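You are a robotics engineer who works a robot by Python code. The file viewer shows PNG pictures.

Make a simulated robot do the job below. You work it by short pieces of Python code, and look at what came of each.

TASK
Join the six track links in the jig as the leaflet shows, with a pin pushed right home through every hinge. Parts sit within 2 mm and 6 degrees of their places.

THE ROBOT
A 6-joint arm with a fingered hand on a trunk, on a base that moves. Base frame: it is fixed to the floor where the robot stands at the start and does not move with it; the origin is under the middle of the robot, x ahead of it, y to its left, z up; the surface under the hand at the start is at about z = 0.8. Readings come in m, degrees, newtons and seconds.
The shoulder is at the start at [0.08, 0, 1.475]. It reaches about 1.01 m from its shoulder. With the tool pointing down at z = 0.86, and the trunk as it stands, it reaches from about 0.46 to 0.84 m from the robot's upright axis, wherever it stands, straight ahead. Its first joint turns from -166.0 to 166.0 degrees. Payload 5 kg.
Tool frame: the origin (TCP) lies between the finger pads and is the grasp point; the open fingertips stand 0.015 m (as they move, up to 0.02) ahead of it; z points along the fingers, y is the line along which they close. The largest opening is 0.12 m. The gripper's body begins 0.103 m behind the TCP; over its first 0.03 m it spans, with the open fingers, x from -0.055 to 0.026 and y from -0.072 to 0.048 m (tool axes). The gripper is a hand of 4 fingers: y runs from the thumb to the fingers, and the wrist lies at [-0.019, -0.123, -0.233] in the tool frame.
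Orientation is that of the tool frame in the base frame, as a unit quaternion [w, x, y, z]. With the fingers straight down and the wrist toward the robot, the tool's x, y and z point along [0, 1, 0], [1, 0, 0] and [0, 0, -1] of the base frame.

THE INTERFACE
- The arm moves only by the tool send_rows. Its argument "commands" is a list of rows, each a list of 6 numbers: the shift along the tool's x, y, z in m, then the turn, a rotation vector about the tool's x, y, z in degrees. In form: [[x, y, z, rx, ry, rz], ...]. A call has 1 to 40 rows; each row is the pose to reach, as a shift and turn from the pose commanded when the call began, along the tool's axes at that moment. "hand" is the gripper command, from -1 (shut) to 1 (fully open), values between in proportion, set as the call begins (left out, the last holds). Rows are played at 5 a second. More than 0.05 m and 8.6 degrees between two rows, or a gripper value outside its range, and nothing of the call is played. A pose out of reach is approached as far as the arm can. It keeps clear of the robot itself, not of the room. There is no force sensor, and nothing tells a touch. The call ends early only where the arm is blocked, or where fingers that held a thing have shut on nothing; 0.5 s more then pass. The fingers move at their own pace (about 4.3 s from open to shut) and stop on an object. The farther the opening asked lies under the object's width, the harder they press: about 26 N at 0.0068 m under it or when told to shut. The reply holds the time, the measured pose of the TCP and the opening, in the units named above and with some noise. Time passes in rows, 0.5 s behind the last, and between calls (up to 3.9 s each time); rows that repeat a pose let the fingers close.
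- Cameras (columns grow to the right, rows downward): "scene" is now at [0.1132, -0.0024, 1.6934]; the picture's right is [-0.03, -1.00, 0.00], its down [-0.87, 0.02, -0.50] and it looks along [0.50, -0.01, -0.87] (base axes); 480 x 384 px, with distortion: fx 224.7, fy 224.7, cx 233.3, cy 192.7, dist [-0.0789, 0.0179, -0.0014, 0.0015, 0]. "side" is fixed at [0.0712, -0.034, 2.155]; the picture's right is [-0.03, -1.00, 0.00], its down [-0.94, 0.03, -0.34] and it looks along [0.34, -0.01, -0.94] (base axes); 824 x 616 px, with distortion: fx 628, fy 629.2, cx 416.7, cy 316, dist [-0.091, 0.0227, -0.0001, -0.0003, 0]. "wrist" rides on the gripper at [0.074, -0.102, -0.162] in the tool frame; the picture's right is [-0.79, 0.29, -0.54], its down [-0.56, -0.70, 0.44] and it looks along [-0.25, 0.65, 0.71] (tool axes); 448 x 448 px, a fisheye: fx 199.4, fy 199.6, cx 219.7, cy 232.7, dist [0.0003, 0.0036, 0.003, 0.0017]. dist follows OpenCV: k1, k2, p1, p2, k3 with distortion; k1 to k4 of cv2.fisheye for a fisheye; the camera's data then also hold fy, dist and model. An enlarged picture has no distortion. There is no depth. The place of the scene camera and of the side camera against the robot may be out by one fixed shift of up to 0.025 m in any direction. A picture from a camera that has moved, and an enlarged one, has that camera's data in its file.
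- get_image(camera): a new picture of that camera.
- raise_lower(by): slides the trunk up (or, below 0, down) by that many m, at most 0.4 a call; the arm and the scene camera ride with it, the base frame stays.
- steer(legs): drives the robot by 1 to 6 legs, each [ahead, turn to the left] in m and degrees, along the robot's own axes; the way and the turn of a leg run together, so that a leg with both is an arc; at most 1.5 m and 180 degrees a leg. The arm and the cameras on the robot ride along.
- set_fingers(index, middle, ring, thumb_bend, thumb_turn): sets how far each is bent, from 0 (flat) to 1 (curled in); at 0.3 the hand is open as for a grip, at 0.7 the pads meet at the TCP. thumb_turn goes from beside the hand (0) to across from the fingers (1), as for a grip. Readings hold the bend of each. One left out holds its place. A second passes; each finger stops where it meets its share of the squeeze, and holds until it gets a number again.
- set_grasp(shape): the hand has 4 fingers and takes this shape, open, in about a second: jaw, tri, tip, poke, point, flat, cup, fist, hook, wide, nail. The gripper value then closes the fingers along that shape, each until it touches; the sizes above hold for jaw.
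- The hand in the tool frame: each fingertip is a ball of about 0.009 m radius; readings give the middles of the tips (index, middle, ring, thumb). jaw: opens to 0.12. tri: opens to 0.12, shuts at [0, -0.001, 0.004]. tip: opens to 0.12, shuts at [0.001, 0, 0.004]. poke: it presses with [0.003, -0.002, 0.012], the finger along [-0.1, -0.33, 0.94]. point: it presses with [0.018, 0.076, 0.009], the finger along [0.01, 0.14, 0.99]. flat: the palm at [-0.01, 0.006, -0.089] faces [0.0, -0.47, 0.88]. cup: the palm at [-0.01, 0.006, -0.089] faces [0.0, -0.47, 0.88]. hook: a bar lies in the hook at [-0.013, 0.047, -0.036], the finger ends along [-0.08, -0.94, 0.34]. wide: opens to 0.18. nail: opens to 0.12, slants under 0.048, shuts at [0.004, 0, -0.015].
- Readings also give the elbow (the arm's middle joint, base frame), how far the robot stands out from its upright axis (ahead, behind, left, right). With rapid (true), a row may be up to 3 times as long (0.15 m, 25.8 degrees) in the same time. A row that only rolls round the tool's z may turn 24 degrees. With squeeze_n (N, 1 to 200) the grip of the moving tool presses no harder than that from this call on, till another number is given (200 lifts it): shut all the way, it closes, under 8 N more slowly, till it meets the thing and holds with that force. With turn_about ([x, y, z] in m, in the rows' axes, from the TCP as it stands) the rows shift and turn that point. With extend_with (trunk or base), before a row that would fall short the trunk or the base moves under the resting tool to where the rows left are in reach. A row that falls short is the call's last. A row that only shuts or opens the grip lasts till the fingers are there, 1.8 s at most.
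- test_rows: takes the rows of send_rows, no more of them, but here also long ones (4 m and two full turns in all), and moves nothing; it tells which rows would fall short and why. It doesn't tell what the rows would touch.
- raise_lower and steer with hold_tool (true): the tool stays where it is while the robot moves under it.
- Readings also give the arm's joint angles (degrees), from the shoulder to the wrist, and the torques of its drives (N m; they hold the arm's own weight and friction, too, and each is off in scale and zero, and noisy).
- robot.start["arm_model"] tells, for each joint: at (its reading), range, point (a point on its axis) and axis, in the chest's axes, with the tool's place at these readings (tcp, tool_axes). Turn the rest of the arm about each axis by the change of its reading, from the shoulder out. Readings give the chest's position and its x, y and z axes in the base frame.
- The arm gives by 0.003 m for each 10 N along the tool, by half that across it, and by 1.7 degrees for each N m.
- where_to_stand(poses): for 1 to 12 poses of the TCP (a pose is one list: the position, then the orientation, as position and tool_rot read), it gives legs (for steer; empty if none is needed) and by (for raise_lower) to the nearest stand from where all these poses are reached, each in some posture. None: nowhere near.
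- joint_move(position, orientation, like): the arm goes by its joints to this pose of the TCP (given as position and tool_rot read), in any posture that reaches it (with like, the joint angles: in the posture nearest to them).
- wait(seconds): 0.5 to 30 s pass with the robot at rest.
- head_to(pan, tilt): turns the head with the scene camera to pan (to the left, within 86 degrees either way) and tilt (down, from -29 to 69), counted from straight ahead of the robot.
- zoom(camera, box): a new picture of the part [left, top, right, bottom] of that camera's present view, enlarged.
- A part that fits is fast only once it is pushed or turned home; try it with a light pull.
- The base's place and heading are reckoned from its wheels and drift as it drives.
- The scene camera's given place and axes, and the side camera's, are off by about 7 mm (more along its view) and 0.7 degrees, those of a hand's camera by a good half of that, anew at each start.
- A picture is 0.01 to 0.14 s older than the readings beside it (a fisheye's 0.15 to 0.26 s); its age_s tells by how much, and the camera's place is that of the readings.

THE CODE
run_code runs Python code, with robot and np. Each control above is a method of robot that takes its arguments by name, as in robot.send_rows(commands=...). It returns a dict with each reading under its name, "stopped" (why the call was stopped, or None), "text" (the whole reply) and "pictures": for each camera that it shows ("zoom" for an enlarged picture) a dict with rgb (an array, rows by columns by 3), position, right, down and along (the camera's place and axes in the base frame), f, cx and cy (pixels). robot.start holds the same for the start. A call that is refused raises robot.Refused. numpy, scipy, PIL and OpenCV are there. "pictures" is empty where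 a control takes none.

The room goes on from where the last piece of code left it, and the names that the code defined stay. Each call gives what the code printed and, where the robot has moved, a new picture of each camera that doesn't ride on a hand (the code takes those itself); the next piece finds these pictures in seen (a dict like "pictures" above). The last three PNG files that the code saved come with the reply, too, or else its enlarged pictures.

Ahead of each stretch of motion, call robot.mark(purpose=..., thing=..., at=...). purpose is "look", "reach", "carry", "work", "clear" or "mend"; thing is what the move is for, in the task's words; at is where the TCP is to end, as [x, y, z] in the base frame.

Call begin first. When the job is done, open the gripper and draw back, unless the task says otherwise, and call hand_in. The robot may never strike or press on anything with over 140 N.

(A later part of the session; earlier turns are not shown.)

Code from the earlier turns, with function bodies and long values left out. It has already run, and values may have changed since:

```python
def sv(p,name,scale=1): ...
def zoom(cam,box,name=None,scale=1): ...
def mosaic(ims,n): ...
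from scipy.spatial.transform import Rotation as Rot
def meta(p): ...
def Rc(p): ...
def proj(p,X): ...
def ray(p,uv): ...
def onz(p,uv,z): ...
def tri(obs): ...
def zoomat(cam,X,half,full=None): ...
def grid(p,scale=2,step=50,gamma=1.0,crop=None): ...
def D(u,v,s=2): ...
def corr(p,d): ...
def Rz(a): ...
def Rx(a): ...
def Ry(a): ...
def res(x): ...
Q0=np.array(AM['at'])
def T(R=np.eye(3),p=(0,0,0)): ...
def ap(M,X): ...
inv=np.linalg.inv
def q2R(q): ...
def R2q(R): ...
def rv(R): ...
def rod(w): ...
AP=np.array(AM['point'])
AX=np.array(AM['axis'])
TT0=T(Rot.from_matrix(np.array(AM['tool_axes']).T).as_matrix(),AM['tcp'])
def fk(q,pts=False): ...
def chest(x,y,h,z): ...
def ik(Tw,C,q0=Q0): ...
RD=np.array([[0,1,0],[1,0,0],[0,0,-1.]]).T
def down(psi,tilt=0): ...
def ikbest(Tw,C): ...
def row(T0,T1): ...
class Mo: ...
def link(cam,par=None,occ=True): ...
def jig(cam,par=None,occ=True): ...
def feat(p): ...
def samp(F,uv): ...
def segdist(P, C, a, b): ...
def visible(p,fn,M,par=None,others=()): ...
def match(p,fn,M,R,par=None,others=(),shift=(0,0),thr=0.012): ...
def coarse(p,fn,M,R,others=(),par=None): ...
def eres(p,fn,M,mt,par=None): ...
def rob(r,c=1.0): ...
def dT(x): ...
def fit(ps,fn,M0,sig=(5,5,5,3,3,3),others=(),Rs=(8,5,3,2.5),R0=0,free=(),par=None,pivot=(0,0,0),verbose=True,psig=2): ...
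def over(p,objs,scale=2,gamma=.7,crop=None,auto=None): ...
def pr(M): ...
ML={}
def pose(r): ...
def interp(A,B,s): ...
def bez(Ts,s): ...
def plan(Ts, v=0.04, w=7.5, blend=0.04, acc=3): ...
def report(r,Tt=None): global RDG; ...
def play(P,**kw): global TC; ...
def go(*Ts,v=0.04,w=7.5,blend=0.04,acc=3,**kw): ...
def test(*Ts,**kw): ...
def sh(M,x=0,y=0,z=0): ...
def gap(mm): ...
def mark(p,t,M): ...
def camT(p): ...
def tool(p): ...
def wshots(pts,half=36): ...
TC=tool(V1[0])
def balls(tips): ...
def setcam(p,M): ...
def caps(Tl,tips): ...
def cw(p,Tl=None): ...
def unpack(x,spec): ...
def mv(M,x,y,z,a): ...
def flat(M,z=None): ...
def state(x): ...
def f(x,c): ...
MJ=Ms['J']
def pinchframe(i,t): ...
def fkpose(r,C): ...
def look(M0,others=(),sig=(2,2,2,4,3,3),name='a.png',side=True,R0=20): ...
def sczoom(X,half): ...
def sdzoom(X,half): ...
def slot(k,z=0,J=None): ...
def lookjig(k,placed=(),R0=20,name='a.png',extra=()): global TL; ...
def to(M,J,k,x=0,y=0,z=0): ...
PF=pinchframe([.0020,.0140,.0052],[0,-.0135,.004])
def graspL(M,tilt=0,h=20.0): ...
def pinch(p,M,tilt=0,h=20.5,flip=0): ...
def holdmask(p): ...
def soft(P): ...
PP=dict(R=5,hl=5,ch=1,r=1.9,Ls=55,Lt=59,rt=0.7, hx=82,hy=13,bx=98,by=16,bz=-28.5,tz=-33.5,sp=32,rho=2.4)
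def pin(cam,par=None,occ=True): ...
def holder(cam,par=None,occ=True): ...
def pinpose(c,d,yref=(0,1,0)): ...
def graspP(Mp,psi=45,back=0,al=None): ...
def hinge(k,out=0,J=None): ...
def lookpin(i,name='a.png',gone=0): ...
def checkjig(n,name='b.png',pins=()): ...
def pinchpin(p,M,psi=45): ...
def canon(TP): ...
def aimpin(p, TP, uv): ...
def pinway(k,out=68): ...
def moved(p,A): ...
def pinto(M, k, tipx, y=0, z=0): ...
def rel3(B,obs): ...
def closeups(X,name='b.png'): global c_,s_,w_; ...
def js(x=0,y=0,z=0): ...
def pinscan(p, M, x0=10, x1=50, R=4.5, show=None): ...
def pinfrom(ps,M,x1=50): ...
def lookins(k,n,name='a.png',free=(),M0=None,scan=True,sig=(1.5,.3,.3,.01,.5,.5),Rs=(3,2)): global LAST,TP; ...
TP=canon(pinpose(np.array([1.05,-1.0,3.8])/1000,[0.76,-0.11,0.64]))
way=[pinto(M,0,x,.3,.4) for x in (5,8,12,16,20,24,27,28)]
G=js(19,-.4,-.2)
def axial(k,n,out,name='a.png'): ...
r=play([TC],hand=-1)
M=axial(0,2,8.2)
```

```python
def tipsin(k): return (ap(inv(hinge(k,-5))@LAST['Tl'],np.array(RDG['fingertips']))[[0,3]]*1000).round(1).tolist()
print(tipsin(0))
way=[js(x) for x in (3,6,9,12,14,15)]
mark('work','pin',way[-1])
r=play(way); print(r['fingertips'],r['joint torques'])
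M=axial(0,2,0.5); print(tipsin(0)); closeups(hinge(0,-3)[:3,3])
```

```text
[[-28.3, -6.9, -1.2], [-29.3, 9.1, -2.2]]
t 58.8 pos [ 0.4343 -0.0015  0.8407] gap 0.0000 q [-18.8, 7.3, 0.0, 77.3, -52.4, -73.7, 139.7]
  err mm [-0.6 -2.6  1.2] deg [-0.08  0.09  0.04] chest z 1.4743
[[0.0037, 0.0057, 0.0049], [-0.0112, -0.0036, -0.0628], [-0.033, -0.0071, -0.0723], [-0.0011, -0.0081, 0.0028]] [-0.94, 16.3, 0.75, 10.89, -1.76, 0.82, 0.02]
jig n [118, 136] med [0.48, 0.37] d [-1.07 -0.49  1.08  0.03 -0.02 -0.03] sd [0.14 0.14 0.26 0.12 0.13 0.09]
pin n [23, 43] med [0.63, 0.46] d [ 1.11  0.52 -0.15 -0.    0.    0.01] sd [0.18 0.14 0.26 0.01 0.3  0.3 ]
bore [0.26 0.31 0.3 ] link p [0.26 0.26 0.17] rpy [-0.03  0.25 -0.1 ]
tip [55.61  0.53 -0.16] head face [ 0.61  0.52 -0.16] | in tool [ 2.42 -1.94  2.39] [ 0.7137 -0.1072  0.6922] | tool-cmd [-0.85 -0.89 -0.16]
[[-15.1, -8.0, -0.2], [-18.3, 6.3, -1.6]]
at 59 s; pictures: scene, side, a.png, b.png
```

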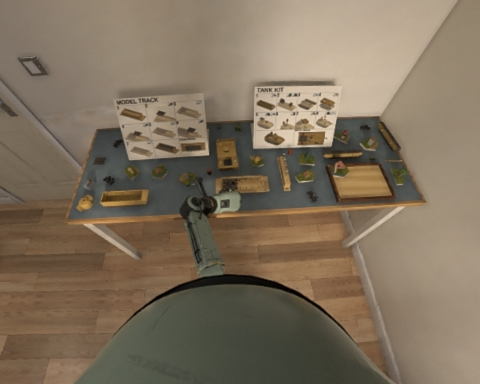

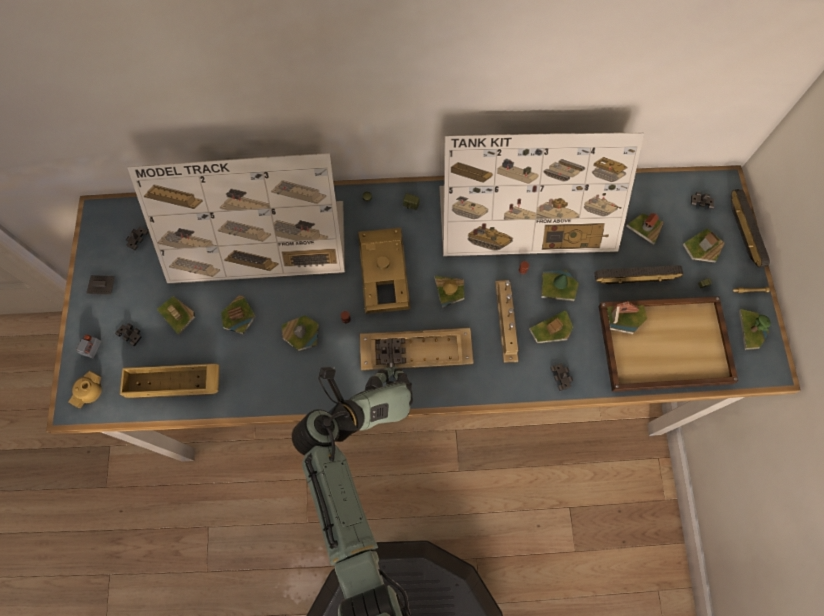

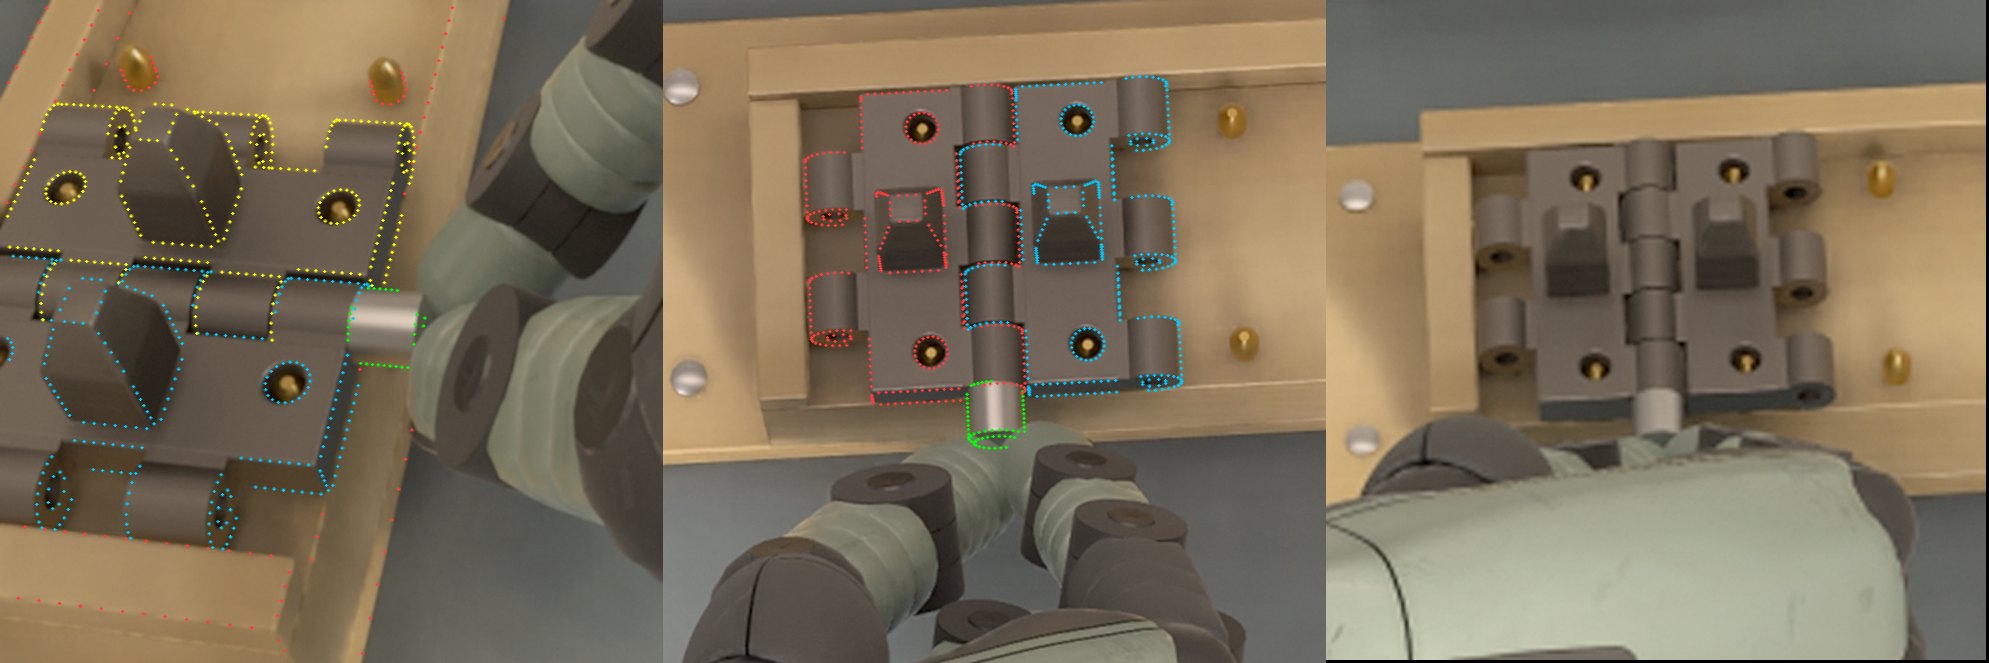

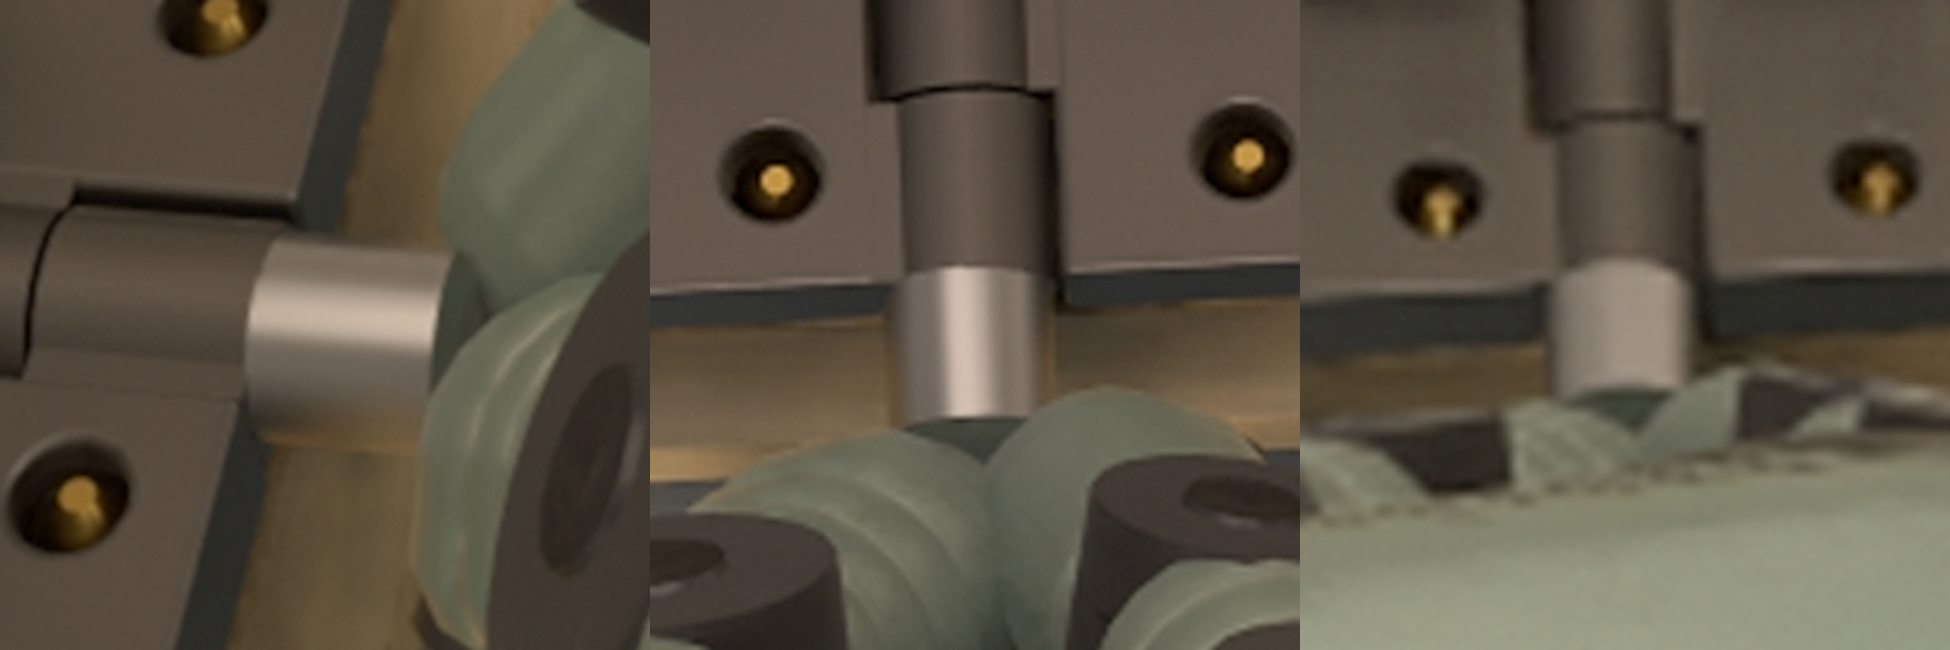

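```python
def margin(q): return min(q[3]-14,113-abs(q[5]),168-abs(q[6]),q[1]-0)
tg={'L1':graspL(ML[1]),'L1u':sh(graspL(ML[1]),z=50),'L2':graspL(ML[2]),'L2u':sh(graspL(ML[2]),z=60),'s3':graspL(slot(2)),'s4':graspL(slot(3))}
out=[]
for bx,by in [(0.05,0.3),(0.08,0.3),(0.08,0.36),(0.05,0.38),(0.1,0.4)]:
  for hd in (20,50):
    for cz in (1.36,1.42,1.474):
        C=chest(bx,by,hd,cz); rs={k:ikbest(t,C) for k,t in tg.items()}
        ok=all(e<1e-3 for e,q in rs.values())
        print(bx,by,hd,cz,ok,{k:(int(margin(q)) if e<1e-3 else None) for k,(e,q) in rs.items()},rs['L2u'][1].round(0),rs['s3'][1].round(0))
```

```text
0.05 0.3 20 1.36 False {'L1': 31, 'L1u': 31, 'L2': None, 'L2u': None, 's3': 11, 's4': 14} [ -19.   67.    0.    2.  -10. -114.  166.] [ 80.  12.   0. 105.  32. -92. -49.]
0.05 0.3 20 1.42 False {'L1': 10, 'L1u': 29, 'L2': None, 'L2u': None, 's3': 9, 's4': 12} [ -19.   56.    0.   16.  -10. -115.  166.] [ 80.  10.   0.  97.  32. -84. -54.]
0.05 0.3 20 1.474 False {'L1': None, 'L1u': 7, 'L2': None, 'L2u': None, 's3': 8, 's4': 12} [ -19.   47.    0.   29.  -10. -115.  165.] [ 80.   9.   0.  89.  33. -76. -59.]
0.05 0.3 50 1.36 False {'L1': 30, 'L1u': 34, 'L2': None, 'L2u': None, 's3': 17, 's4': 20} [  15.   67.    0.    2.  -12. -114.  163.] [109.  17.   0.  97.  32. -90. -49.]
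0.05 0.3 50 1.42 False {'L1': 5, 'L1u': 27, 'L2': None, 'L2u': None, 's3': 15, 's4': 18} [  15.   56.    0.   17.  -12. -115.  162.] [109.  15.   0.  89.  32. -82. -55.]
0.05 0.3 50 1.474 False {'L1': None, 'L1u': -2, 'L2': None, 'L2u': None, 's3': 14, 's4': 18} [  15.   46.    0.   30.  -13. -115.  161.] [109.  15.   0.  81.  34. -74. -59.]
0.08 0.3 20 1.36 False {'L1': 34, 'L1u': 27, 'L2': None, 'L2u': None, 's3': 9, 's4': 13} [ -21.   66.    0.    2.   -8. -115.  168.] [ 83.  10.   0. 107.  34. -94. -51.]
0.08 0.3 20 1.42 False {'L1': 28, 'L1u': 35, 'L2': None, 'L2u': None, 's3': 7, 's4': 11} [ -21.   57.    0.   13.   -8. -115.  168.] [ 83.   8.   0. 100.  34. -86. -56.]
0.08 0.3 20 1.474 False {'L1': None, 'L1u': 27, 'L2': 0, 'L2u': None, 's3': 6, 's4': 10} [ -21.   46.    0.   27.   -9. -115.  167.] [ 83.   7.   0.  92.  34. -79. -61.]
0.08 0.3 50 1.36 False {'L1': 36, 'L1u': 29, 'L2': None, 'L2u': None, 's3': 15, 's4': 18} [  13.   66.    0.    2.  -11. -115.  165.] [112.  15.   0. 100.  33. -92. -51.]
0.08 0.3 50 1.42 False {'L1': 27, 'L1u': 38, 'L2': None, 'L2u': None, 's3': 13, 's4': 16} [  13.   56.    0.   14.  -11. -115.  164.] [112.  13.   0.  92.  34. -84. -57.]
0.08 0.3 50 1.474 False {'L1': None, 'L1u': 25, 'L2': 1, 'L2u': None, 's3': 12, 's4': 16} [  13.   46.    0.   29.  -11. -115.  163.] [112.  13.   0.  84.  34. -77. -62.]
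0.08 0.36 20 1.36 False {'L1': 32, 'L1u': 26, 'L2': None, 'L2u': None, 's3': 16, 's4': 20} [ -16.   64.    0.    2.  -11. -115.  164.] [ 86.  17.   0.  97.  35. -93. -55.]
0.08 0.36 20 1.42 False {'L1': 32, 'L1u': 32, 'L2': None, 'L2u': None, 's3': 15, 's4': 18} [ -16.   60.    0.    2.  -11. -110.  165.] [ 86.  15.   0.  89.  35. -86. -60.]
0.08 0.36 20 1.474 False {'L1': 26, 'L1u': 33, 'L2': None, 'L2u': None, 's3': 14, 's4': 18} [ -16.   44.    0.   28.  -12. -115.  163.] [ 86.  15.   0.  81.  36. -78. -65.]
0.08 0.36 50 1.36 False {'L1': 33, 'L1u': 29, 'L2': None, 'L2u': None, 's3': 22, 's4': 23} [  18.   65.    0.    2.  -14. -115.  160.] [115.  23.   0.  89.  34. -90. -56.]
0.08 0.36 50 1.42 False {'L1': 34, 'L1u': 33, 'L2': None, 'L2u': None, 's3': 20, 's4': 24} [  18.   55.    0.   13.  -14. -115.  160.] [115.  21.   0.  81.  35. -83. -61.]
0.08 0.36 50 1.474 False {'L1': 23, 'L1u': 34, 'L2': None, 'L2u': None, 's3': 20, 's4': 25} [  18.   43.    0.   31.  -15. -115.  158.] [115.  21.   0.  72.  36. -75. -66.]
0.05 0.38 20 1.36 False {'L1': 35, 'L1u': 30, 'L2': None, 'L2u': None, 's3': 21, 's4': 23} [ -13.   65.    0.    2.  -13. -115.  161.] [ 84.  21.   0.  91.  34. -90. -54.]
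0.05 0.38 20 1.42 False {'L1': 34, 'L1u': 35, 'L2': None, 'L2u': None, 's3': 19, 's4': 23} [ -13.   55.    0.   14.  -14. -115.  160.] [ 84.  20.   0.  83.  34. -83. -60.]
0.05 0.38 20 1.474 False {'L1': 15, 'L1u': 33, 'L2': None, 'L2u': None, 's3': 19, 's4': 23} [ -13.   44.    0.   31.  -14. -115.  159.] [ 84.  19.   0.  74.  35. -75. -65.]
0.05 0.38 50 1.36 False {'L1': 36, 'L1u': 33, 'L2': None, 'L2u': None, 's3': 25, 's4': 27} [  21.   65.    0.    2.  -16. -114.  157.] [113.  27.   0.  81.  34. -87. -56.]
0.05 0.38 50 1.42 False {'L1': 31, 'L1u': 37, 'L2': None, 'L2u': None, 's3': 25, 's4': 29} [  21.   54.    0.   17.  -17. -115.  156.] [113.  26.   0.  73.  34. -79. -61.]
0.05 0.38 50 1.474 False {'L1': 6, 'L1u': 30, 'L2': -1, 'L2u': None, 's3': 26, 's4': 30} [  21.   42.    0.   34.  -17. -115.  154.] [113.  26.   0.  64.  36. -72. -67.]
0.1 0.4 20 1.36 False {'L1': 26, 'L1u': 24, 'L2': None, 'L2u': None, 's3': 19, 's4': 20} [ -20.   61.    0.    2.   -9. -115. -172.] [ 90.  21.   0.  91.  36. -94. -59.]
0.1 0.4 20 1.42 False {'L1': 26, 'L1u': 26, 'L2': None, 'L2u': None, 's3': 19, 's4': 23} [ -14.   59.    0.    2.  -12. -111.  164.] [ 90.  19.   0.  83.  36. -86. -64.]
0.1 0.4 20 1.474 False {'L1': 27, 'L1u': 26, 'L2': None, 'L2u': None, 's3': 19, 's4': 23} [ -14.   42.    0.   29.  -14. -115.  161.] [ 90.  19.   0.  74.  37. -79. -70.]
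0.1 0.4 50 1.36 False {'L1': 27, 'L1u': 27, 'L2': None, 'L2u': None, 's3': 22, 's4': 24} [  22.   16.    0.   85.  -26. -115.  142.] [119.  27.   0.  82.  36. -90. -60.]
0.1 0.4 50 1.42 False {'L1': 27, 'L1u': 27, 'L2': None, 'L2u': None, 's3': 25, 's4': 29} [  20.   59.    0.    2.  -15. -110.  160.] [119.  25.   0.  74.  36. -83. -66.]
0.1 0.4 50 1.474 False {'L1': 29, 'L1u': 27, 'L2': None, 'L2u': None, 's3': 25, 's4': 30} [  21.   39.    0.   34.  -17. -115.  156.] [119.  26.   0.  64.  37. -75. -71.]
at 59 s; pictures: none, as the robot has not moved
```

```python
F180=T(Rz(180))
tg={'L1':graspL(ML[1]),'L2':graspL(ML[2]),'L2u':sh(graspL(ML[2]),z=40),'L2f':graspL(ML[2]@F180),'L2fu':sh(graspL(ML[2]@F180),z=80),'s3':graspL(slot(2)),'s4':graspL(slot(3)),'s4f':graspL(slot(3)@F180),'s4fu':sh(graspL(slot(3)@F180),z=45)}
for bx,by in [(0.08,0.3),(0.08,0.36),(0.1,0.4)]:
  for hd in (0,25):
    for cz in (1.474,1.53):
        C=chest(bx,by,hd,cz); rs={k:ikbest(t,C) for k,t in tg.items()}
        print(bx,by,hd,cz,{k:(int(margin(q)) if e<1e-3 else None) for k,(e,q) in rs.items()},rs['L2u'][1].round(0),rs['s4fu'][1].round(0))
CUR=chest(-.2017,0,.183,1.4744)
def emu(C,*Ts,**kw):
    # dry test of a way as if the chest stood at C
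    A=CUR@inv(C); Ts=[A@t for t in Ts]; w=ap(inv(CUR)@Ts[0],[-.0194,-.1229,-.2329]); a=np.degrees(np.arctan2(w[1],w[0]-.08))
    pre=[CUR@T(p=[.08,0,0])@T(Rz(b))@T(down(0),[.55,0,-.53]) for b in np.linspace(0,a,4)]
    P=pre+[Ts[0]]+plan(Ts,v=.06,w=15,**kw)
    r=robot.test_rows(commands=[row(TC,p) for p in P[:40]]); print(len(P),r['text'].split('\n')[0][:300])
for hd in (0,25,50):
    emu(chest(.08,.36,hd,1.4744),sh(tg['s3'],z=60),tg['s3'],sh(tg['s4'],z=60),tg['s4'])
```

```text
0.08 0.3 0 1.474 {'L1': None, 'L2': -2, 'L2u': None, 'L2f': 0, 'L2fu': 0, 's3': 2, 's4': 6, 's4f': None, 's4fu': None} [ -43.   44.    0.   32.   -7. -115.  169.] [  38.   39.    0.   42.  -25. -115.  141.]
0.08 0.3 0 1.53 {'L1': None, 'L2': None, 'L2u': None, 'L2f': 0, 'L2fu': 0, 's3': 3, 's4': 6, 's4f': 6, 's4fu': None} [-43.  49.   0.  12.  -7. -99. 171.] [  38.   32.    0.   51.  -24. -115.  141.]
0.08 0.3 25 1.474 {'L1': None, 'L2': 1, 'L2u': None, 'L2f': -1, 'L2fu': 0, 's3': 7, 's4': 11, 's4f': 0, 's4fu': None} [ -15.   43.    0.   32.   -9. -115.  166.] [  65.   41.    0.   43.  -26. -115.  139.]
0.08 0.3 25 1.53 {'L1': None, 'L2': None, 'L2u': 0, 'L2f': 0, 'L2fu': -1, 's3': 8, 's4': 12, 's4f': -2, 's4fu': 2} [ -15.   43.    0.   24.   -9. -106.  168.] [  65.   37.    0.   42.  -24. -111.  141.]
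0.08 0.36 0 1.474 {'L1': 21, 'L2': None, 'L2u': None, 'L2f': -4, 'L2fu': -3, 's3': 10, 's4': 14, 's4f': 2, 's4fu': None} [ -39.   41.    0.   33.  -10. -115.  165.] [  42.   40.    0.   44.  -27. -115.  136.]
0.08 0.36 0 1.53 {'L1': None, 'L2': None, 'L2u': 0, 'L2f': -3, 'L2fu': -4, 's3': 11, 's4': 15, 's4f': None, 's4fu': 5} [ -39.   35.    0.   40.  -10. -113.  165.] [  42.   41.    0.   36.  -25. -107.  140.]
0.08 0.36 25 1.474 {'L1': 26, 'L2': None, 'L2u': None, 'L2f': -4, 'L2fu': -3, 's3': 15, 's4': 19, 's4f': None, 's4fu': 0} [ -11.   40.    0.   35.  -13. -115.  162.] [  69.   44.    0.   39.  -27. -112.  135.]
0.08 0.36 25 1.53 {'L1': None, 'L2': 4, 'L2u': -1, 'L2f': -3, 'L2fu': -4, 's3': 16, 's4': 21, 's4f': None, 's4fu': None} [ -11.   31.    0.   46.  -12. -115.  161.] [ 69.  53.   0.  12. -25. -95. 143.]
0.1 0.4 0 1.474 {'L1': 29, 'L2': None, 'L2u': None, 'L2f': -8, 'L2fu': -7, 's3': 14, 's4': 19, 's4f': 8, 's4fu': -1} [ -37.   38.    0.   35.  -12. -115.  163.] [  46.   40.    0.   46.  -29. -115.  131.]
0.1 0.4 0 1.53 {'L1': 17, 'L2': 2, 'L2u': None, 'L2f': -7, 'L2fu': -8, 's3': 15, 's4': 20, 's4f': None, 's4fu': 11} [ -37.   29.    0.   48.  -12. -115.  162.] [  46.   46.    0.   25.  -26. -101.  139.]
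0.1 0.4 25 1.474 {'L1': 27, 'L2': None, 'L2u': None, 'L2f': -8, 'L2fu': -7, 's3': 20, 's4': 24, 's4f': None, 's4fu': 7} [  -8.   35.    0.   39.  -15. -115.  159.] [  72.   50.    0.   28.  -28. -106.  134.]
0.1 0.4 25 1.53 {'L1': 22, 'L2': 1, 'L2u': None, 'L2f': -7, 'L2fu': -8, 's3': 21, 's4': 26, 's4f': None, 's4fu': None} [  -8.   26.    0.   52.  -14. -115.  158.] [ 73.  53.   0.  12. -27. -93. 140.]
10 every row is in reach
10 every row is in reach
10 every row is in reach
at 59 s; pictures: scene, side
```

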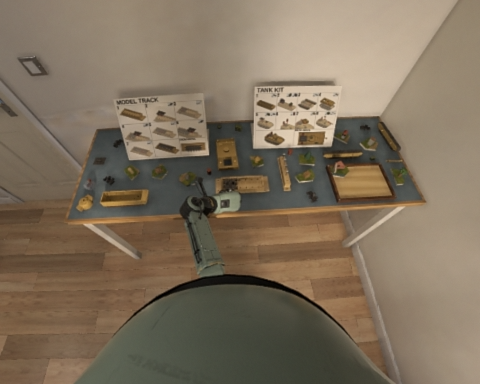

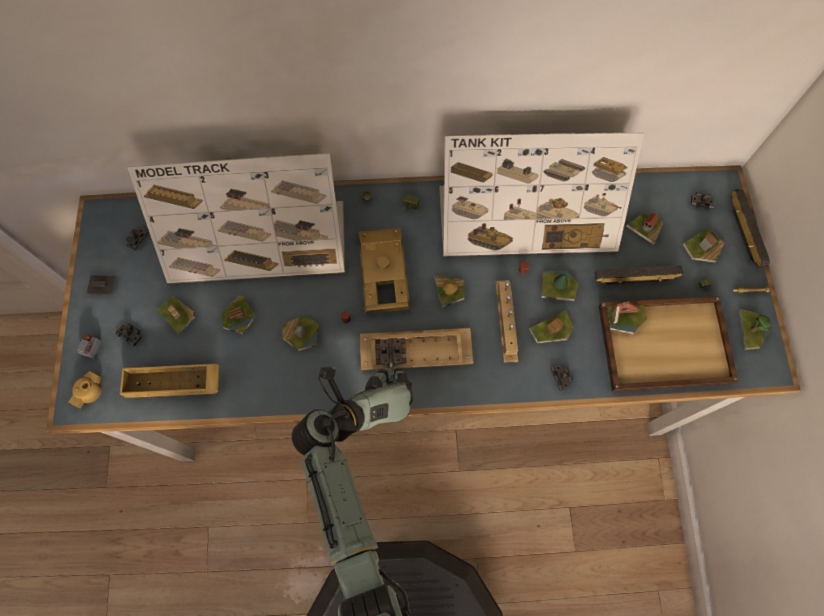

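```python
def zero_cfg():
    M=np.eye(4); A=[];Pt=[]
    for i in range(7):
        Pt.append(ap(M,AP[i])); A.append(M[:3,:3]@AX[i])
        if i==2: continue
        R=rod(AX[i]/np.linalg.norm(AX[i])*np.radians(-Q0[i])); M=M@T(R,AP[i]-R@AP[i])
    return np.array(A),np.array(Pt),M@TT0
ZA,ZP,ZTT=zero_cfg(); print(ZA.round(3),ZP.round(4))
def aik(Tw,C):
    Tt=inv(C)@Tw; w=ap(Tt,[-0.0194,-0.1229,-0.2329])-[.08,0,0]; q1=-np.degrees(np.arctan2(w[1],w[0])); r=np.hypot(w[0],w[1]); d=np.hypot(r,w[2])
    u=ZP[3]-ZP[1]; f=ZP[5]-ZP[3]; a=np.linalg.norm(u); b=np.linalg.norm(f); au=np.arctan2(u[0],-u[2]); af=np.arctan2(f[0],-f[2])
    if d>a+b-1e-4: return None
    e=np.arccos((d*d-a*a-b*b)/(2*a*b)); q4=e-(af-au); q2=np.arctan2(r,-w[2])-np.arctan2(b*np.sin(e),a+b*np.cos(e))-au
    R=rod(ZA[0]*np.radians(q1))@rod(ZA[1]*q2)@rod(ZA[3]*q4); Bm=np.c_[np.cross(ZA[5],ZA[4]),ZA[5],ZA[4]]
    al,be,ga=Rot.from_matrix(Bm.T@R.T@Tt[:3,:3]@ZTT[:3,:3].T@Bm).as_euler('ZYZ',degrees=True); wr=lambda x:(x+180)%360-180
    return np.array([q1,np.degrees(q2),0,np.degrees(q4),wr(al+180),-be,wr(ga+180)])
print(aik(TC,CUR),RDG['joint angles'])
def margin(q): return -99 if q is None else min((q[3]-20)/2,115-abs(q[5]),172-abs(q[6]),q[1]+3)
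ts=[tg['L1'],tg['L2'],sh(tg['L2'],z=10),tg['s3'],tg['s4']]
out=[]
for bx in (0,.03,.06,.1):
  for by in (.3,.34,.38,.42,.46):
    for hd in (0,25,50):
      for cz in (1.474,1.49,1.51,1.53,1.55):
        out.append((round(min(margin(aik(t,chest(bx,by,hd,cz))) for t in ts),1),bx,by,hd,cz))
for hd in (0,25,50): print(sorted([o for o in out if o[3]==hd])[::-1][:6])
```

```text
[[ 0.  0. -1.]
 [-0. -1.  0.]
 [ 0.  0.  0.]
 [-0. -1.  0.]
 [ 0. -0. -1.]
 [-0. -1.  0.]
 [ 0. -0. -1.]] [[ 0.0799  0.0001  0.1051]
 [ 0.0799  0.0001  0.0001]
 [ 0.0799  0.0001 -0.1221]
 [ 0.1186 -0.     -0.407 ]
 [ 0.0799 -0.     -0.5158]
 [ 0.0799  0.     -0.7469]
 [ 0.0799  0.     -0.8169]]
[-18.7755   7.422    0.      77.002  -52.3787 -73.4899 140.0459] [-18.8, 7.3, 0.0, 77.3, -52.4, -73.7, 139.7]
[(np.float64(3.6), 0.1, 0.46, 0, 1.55), (np.float64(2.3), 0.1, 0.42, 0, 1.55), (np.float64(1.0), 0.1, 0.42, 0, 1.53), (np.float64(1.0), 0.1, 0.38, 0, 1.53), (np.float64(1.0), 0.06, 0.46, 0, 1.53), (np.float64(0.9), 0.06, 0.42, 0, 1.51)]
[(np.float64(4.7), 0.1, 0.42, 25, 1.55), (np.float64(2.3), 0.1, 0.38, 25, 1.53), (np.float64(1.1), 0.06, 0.42, 25, 1.51), (np.float64(0.9), 0.1, 0.34, 25, 1.51), (np.float64(0.6), 0.1, 0.3, 25, 1.49), (np.float64(0.4), 0.1, 0.42, 25, 1.53)]
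[(np.float64(2.8), 0.1, 0.38, 50, 1.53), (np.float64(1.9), 0.1, 0.42, 50, 1.53), (np.float64(1.6), 0.1, 0.34, 50, 1.51), (np.float64(-0.9), 0.1, 0.38, 50, 1.51), (np.float64(-1.2), 0.06, 0.42, 50, 1.49), (np.float64(-1.3), 0.06, 0.38, 50, 1.49)]
at 59 s; pictures: none, as the robot has not moved
```

```python
def graspL(M,tilt=0,h=20.0,pitch=0): return M@T(RD@Rx(-pitch)@Ry(tilt),[0,0,h/1000])@inv(PF)
for pit in (-3,3): print(pit,ap(inv(ML[2])@graspL(ML[2],0,20,pit),[-.0194,-.1229,-.2329]))
def best(ts,xs,ys,hds,czs):
    out=[(round(float(min(margin(aik(t,chest(bx,by,hd,cz))) for t in ts)),1),bx,by,hd,cz) for bx in xs for by in ys for hd in hds for cz in czs]
    for hd in hds: print('  ',sorted([o for o in out if o[3]==hd])[::-1][:4])
for t2,pit in [(0,-3),(12,0),(12,-3)]:
    print(t2,pit); g2=graspL(ML[2],t2,20,pit)
    best([graspL(ML[1],-6),g2,sh(g2,z=10),graspL(slot(2),-6)],(0.03,.06,.1),(.3,.34,.38,.42),(25,50),(1.474,1.5,1.52,1.54))
```

```text
-3 [-0.1222 -0.0114  0.2586]
3 [-0.1465 -0.0114  0.2445]
0 -3
   [(0.6, 0.1, 0.42, 25, 1.54), (-0.8, 0.1, 0.38, 25, 1.52), (-1.2, 0.1, 0.42, 25, 1.52), (-3.8, 0.1, 0.38, 25, 1.5)]
   [(0.3, 0.1, 0.42, 50, 1.52), (-2.6, 0.1, 0.38, 50, 1.5), (-3.4, 0.1, 0.42, 50, 1.5), (-4.0, 0.06, 0.42, 50, 1.474)]
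12 0
   [(0.6, 0.1, 0.42, 25, 1.54), (0.3, 0.1, 0.42, 25, 1.52), (-0.8, 0.1, 0.38, 25, 1.52), (-2.4, 0.1, 0.38, 25, 1.5)]
   [(2.0, 0.1, 0.42, 50, 1.52), (-1.0, 0.1, 0.38, 50, 1.5), (-1.5, 0.1, 0.42, 50, 1.5), (-2.1, 0.06, 0.42, 50, 1.474)]
12 -3
   [(1.1, 0.1, 0.42, 25, 1.52), (0.6, 0.1, 0.42, 25, 1.54), (-0.8, 0.1, 0.38, 25, 1.52), (-1.8, 0.1, 0.38, 25, 1.5)]
   [(2.7, 0.1, 0.42, 50, 1.52), (-0.5, 0.1, 0.38, 50, 1.5), (-0.7, 0.1, 0.42, 50, 1.5), (-1.5, 0.06, 0.42, 50, 1.474)]
at 59 s; pictures: none, as the robot has not moved
```

```python
for st in [(0.06,.36,35),(0.08,.38,35),(0.08,.38,54)]:
    print(st)
    for nm,t in [('L1',graspL(ML[1],-8)),('s3',graspL(slot(2),-8)),('L2',graspL(ML[2],0,20,-2)),('L2t',graspL(ML[2],10,20,-2))]:
        print('  ',nm,[(cz,round(float(margin(aik(t,chest(*st,cz)))))) for cz in (1.40,1.43,1.45,1.474,1.5,1.52,1.54)])
s=sdzoom([.77,.56,.9],80); c=sczoom([.77,.56,.9],40)
sv(grid(s,1.6),'a.png'); sv(grid(c,2.5),'b.png')
```

```text
(0.06, 0.36, 35)
   L1 [(1.4, 11), (1.43, 5), (1.45, -99), (1.474, -99), (1.5, -99), (1.52, -99), (1.54, -99)]
   s3 [(1.4, 19), (1.43, 18), (1.45, 18), (1.474, 18), (1.5, 18), (1.52, 18), (1.54, 19)]
   L2 [(1.4, -15), (1.43, -10), (1.45, -6), (1.474, -1), (1.5, 5), (1.52, 6), (1.54, -99)]
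   L2t [(1.4, -13), (1.43, -8), (1.45, -4), (1.474, 0), (1.5, 6), (1.52, 4), (1.54, 2)]
(0.08, 0.38, 35)
   L1 [(1.4, 17), (1.43, 13), (1.45, 10), (1.474, 5), (1.5, -99), (1.52, -99), (1.54, -99)]
   s3 [(1.4, 20), (1.43, 19), (1.45, 19), (1.474, 19), (1.5, 19), (1.52, 20), (1.54, 20)]
   L2 [(1.4, -17), (1.43, -12), (1.45, -9), (1.474, -5), (1.5, 1), (1.52, 5), (1.54, 9)]
   L2t [(1.4, -15), (1.43, -10), (1.45, -7), (1.474, -3), (1.5, 2), (1.52, 6), (1.54, 5)]
(0.08, 0.38, 54)
   L1 [(1.4, 15), (1.43, 11), (1.45, 7), (1.474, 0), (1.5, -99), (1.52, -99), (1.54, -99)]
   s3 [(1.4, 23), (1.43, 23), (1.45, 23), (1.474, 23), (1.5, 23), (1.52, 22), (1.54, 20)]
   L2 [(1.4, -16), (1.43, -11), (1.45, -8), (1.474, -3), (1.5, 2), (1.52, 7), (1.54, 8)]
   L2t [(1.4, -14), (1.43, -9), (1.45, -6), (1.474, -2), (1.5, 3), (1.52, 8), (1.54, 7)]
at 59 s; pictures: a.png, b.png
```

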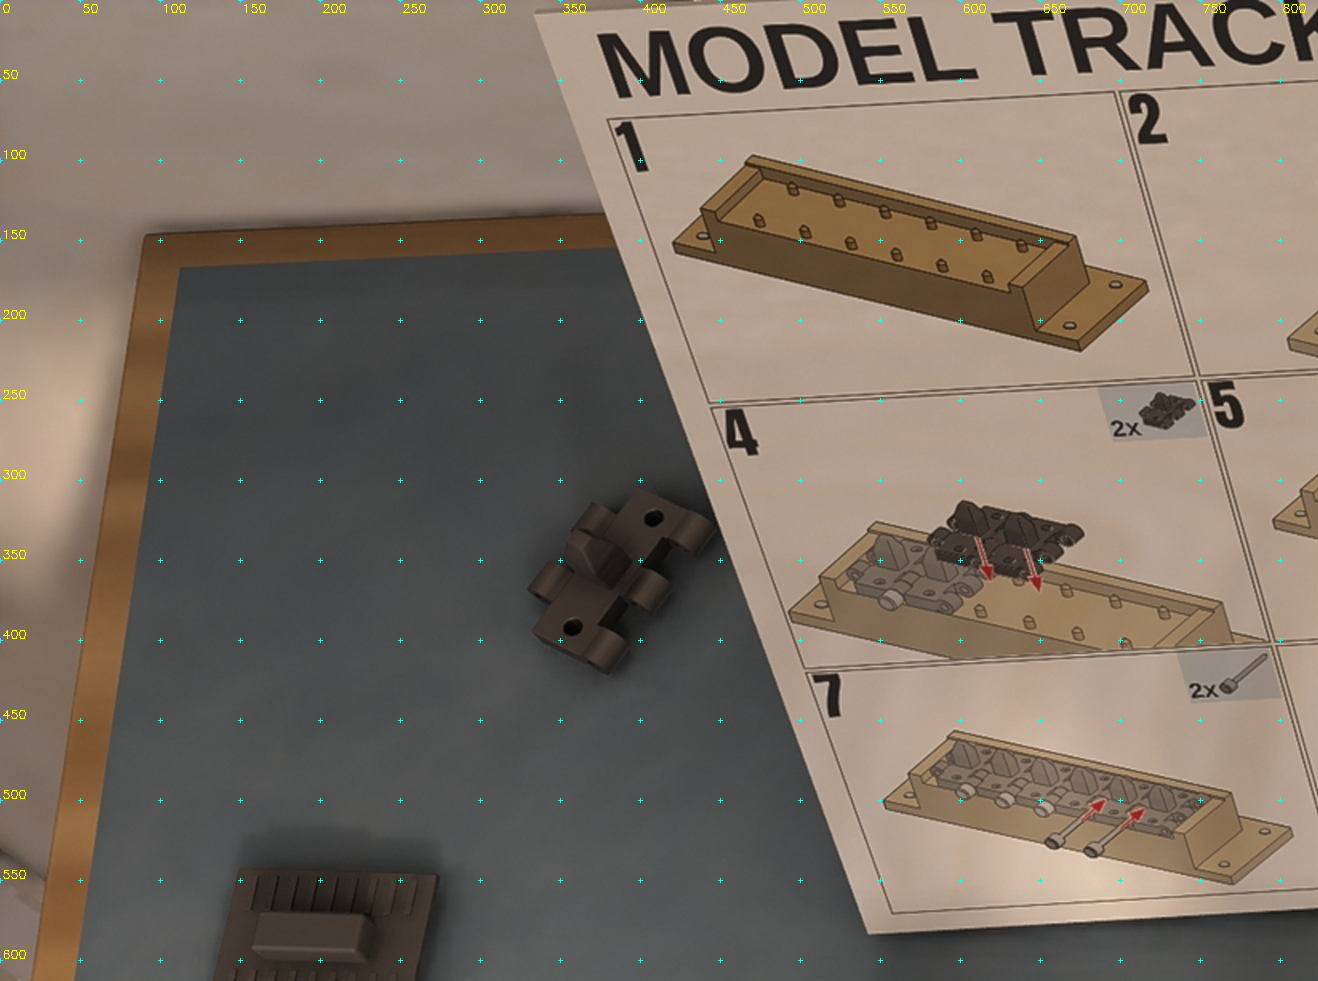

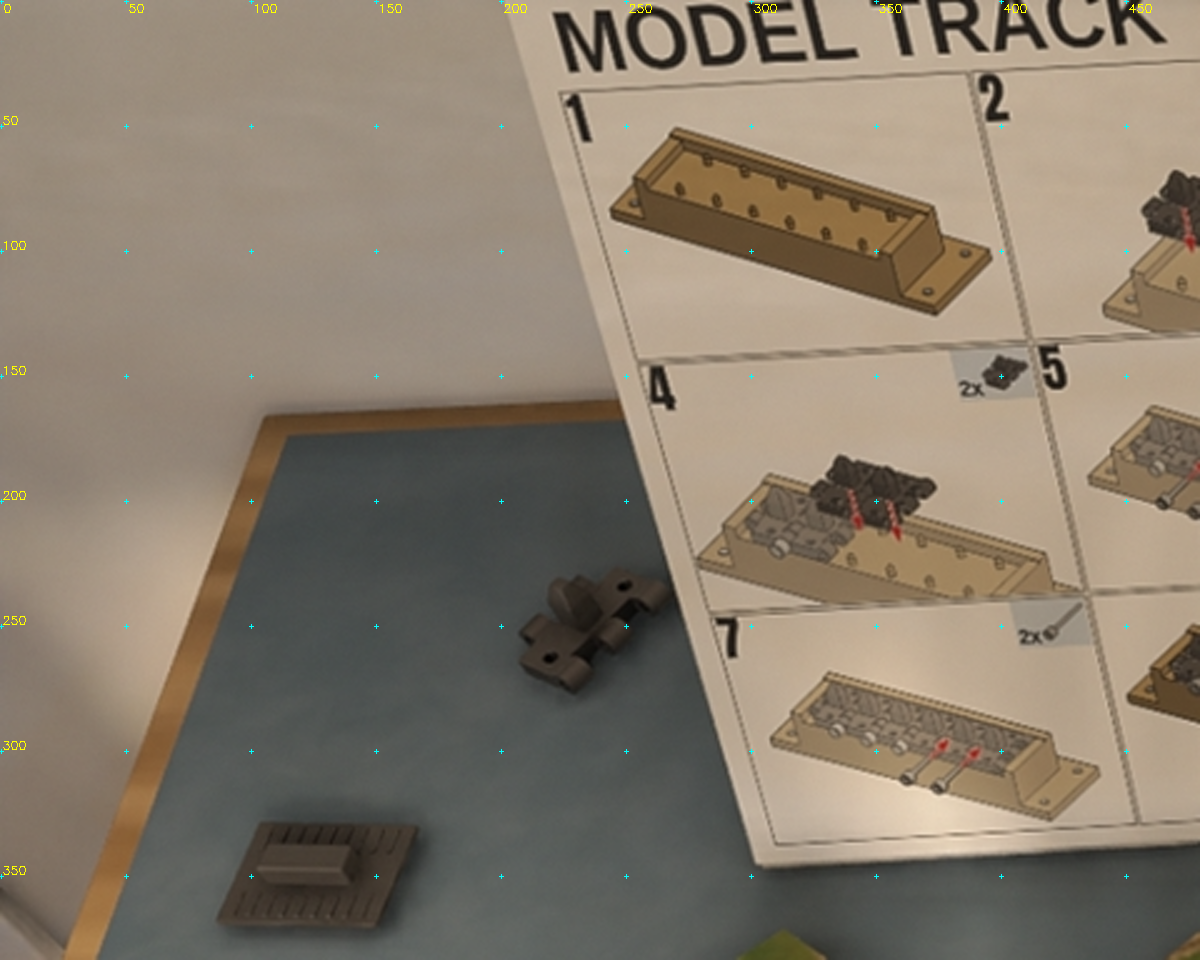

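```python
for a,b in [((869,933),(757,865)),((608,119),(560,92)),((710,404),(638,361))]: print(tri([(s,D(*a,1.6)),(c,D(*b,2.5))]))
LEAF=[onz(s,D(869,933,1.6),.803),onz(s,D(534,13,1.6),1.06)]; print(LEAF)
G1=graspL(ML[1],-8); TR=T(G1[:3,:3],[.43,.315,1.0])
m1=interp(js(-25,0,25),TR,.08); m1[:3,3]=js(-25,5,35)[:3,3]
if test(js(4),js(-15),m1,TR):
    mark('work','pin',js(4))
    r=play([js(2.5),js(4)]); print(r['fingertips'],r['joint torques'])
    mark('reach','track link',TR)
    r=go(js(-22),m1,TR,blend=.03)
    s,Js,N=checkjig(2,'a.png',[0])
    mark('reach','track link',[.711,.695,.95])
    r=robot.steer(legs=[[0,53.3]],hold_tool=True); report(r); print(r['robot x, y, heading'],r['stands out'])
```

```text
(array([0.6731, 0.5284, 0.8056]), array([0.0001, 0.0001]))
(array([0.8067, 0.5235, 1.0398]), array([0.0001, 0.0001]))
(array([0.7634, 0.5218, 0.9651]), array([0., 0.]))
[array([0.6743, 0.5294, 0.803 ]), array([0.8263, 0.5365, 1.06  ])]
13 rows: every row is in reach
t 59.7 pos [ 0.4344 -0.0006  0.8407] gap 0.0000 q [-18.6, 7.6, 0.0, 77.0, -52.3, -73.7, 139.6]
  err mm [-4.5 -1.8  1.2] deg [-0.12  0.2   0.15] chest z 1.4746
[[0.002, 0.0059, 0.0051], [-0.0107, -0.0039, -0.0615], [-0.033, -0.0071, -0.0723], [-0.0022, -0.009, 0.0034]] [-0.43, 19.81, 0.96, 10.92, -1.79, 1.73, 0.13]
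t 62.7 pos [0.4295 0.3133 1.001 ] gap 0.0000 q [-41.6, 34.2, 0.0, 73.7, -41.3, -99.6, 61.9]
  err mm [-0.5 -1.7  1. ] deg [-0.01 -0.27 -0.17] chest z 1.4742
link 1 p [0.14 0.32 0.  ] rpy [ 0.02  0.06 -0.12]
link 2 p [ 0.1   0.22 -0.  ] rpy [-0.03  0.12 -0.11]
t 70.8 pos [0.4251 0.3272 1.001 ] gap 0.0001 q [18.6, 32.0, 0.0, 77.5, -39.8, -96.4, 55.5]
[-0.2016, -0.0046, 54.9] [0.735, 0.296, 0.338, 0.367]
at 71 s; pictures: scene, side, a.png
```

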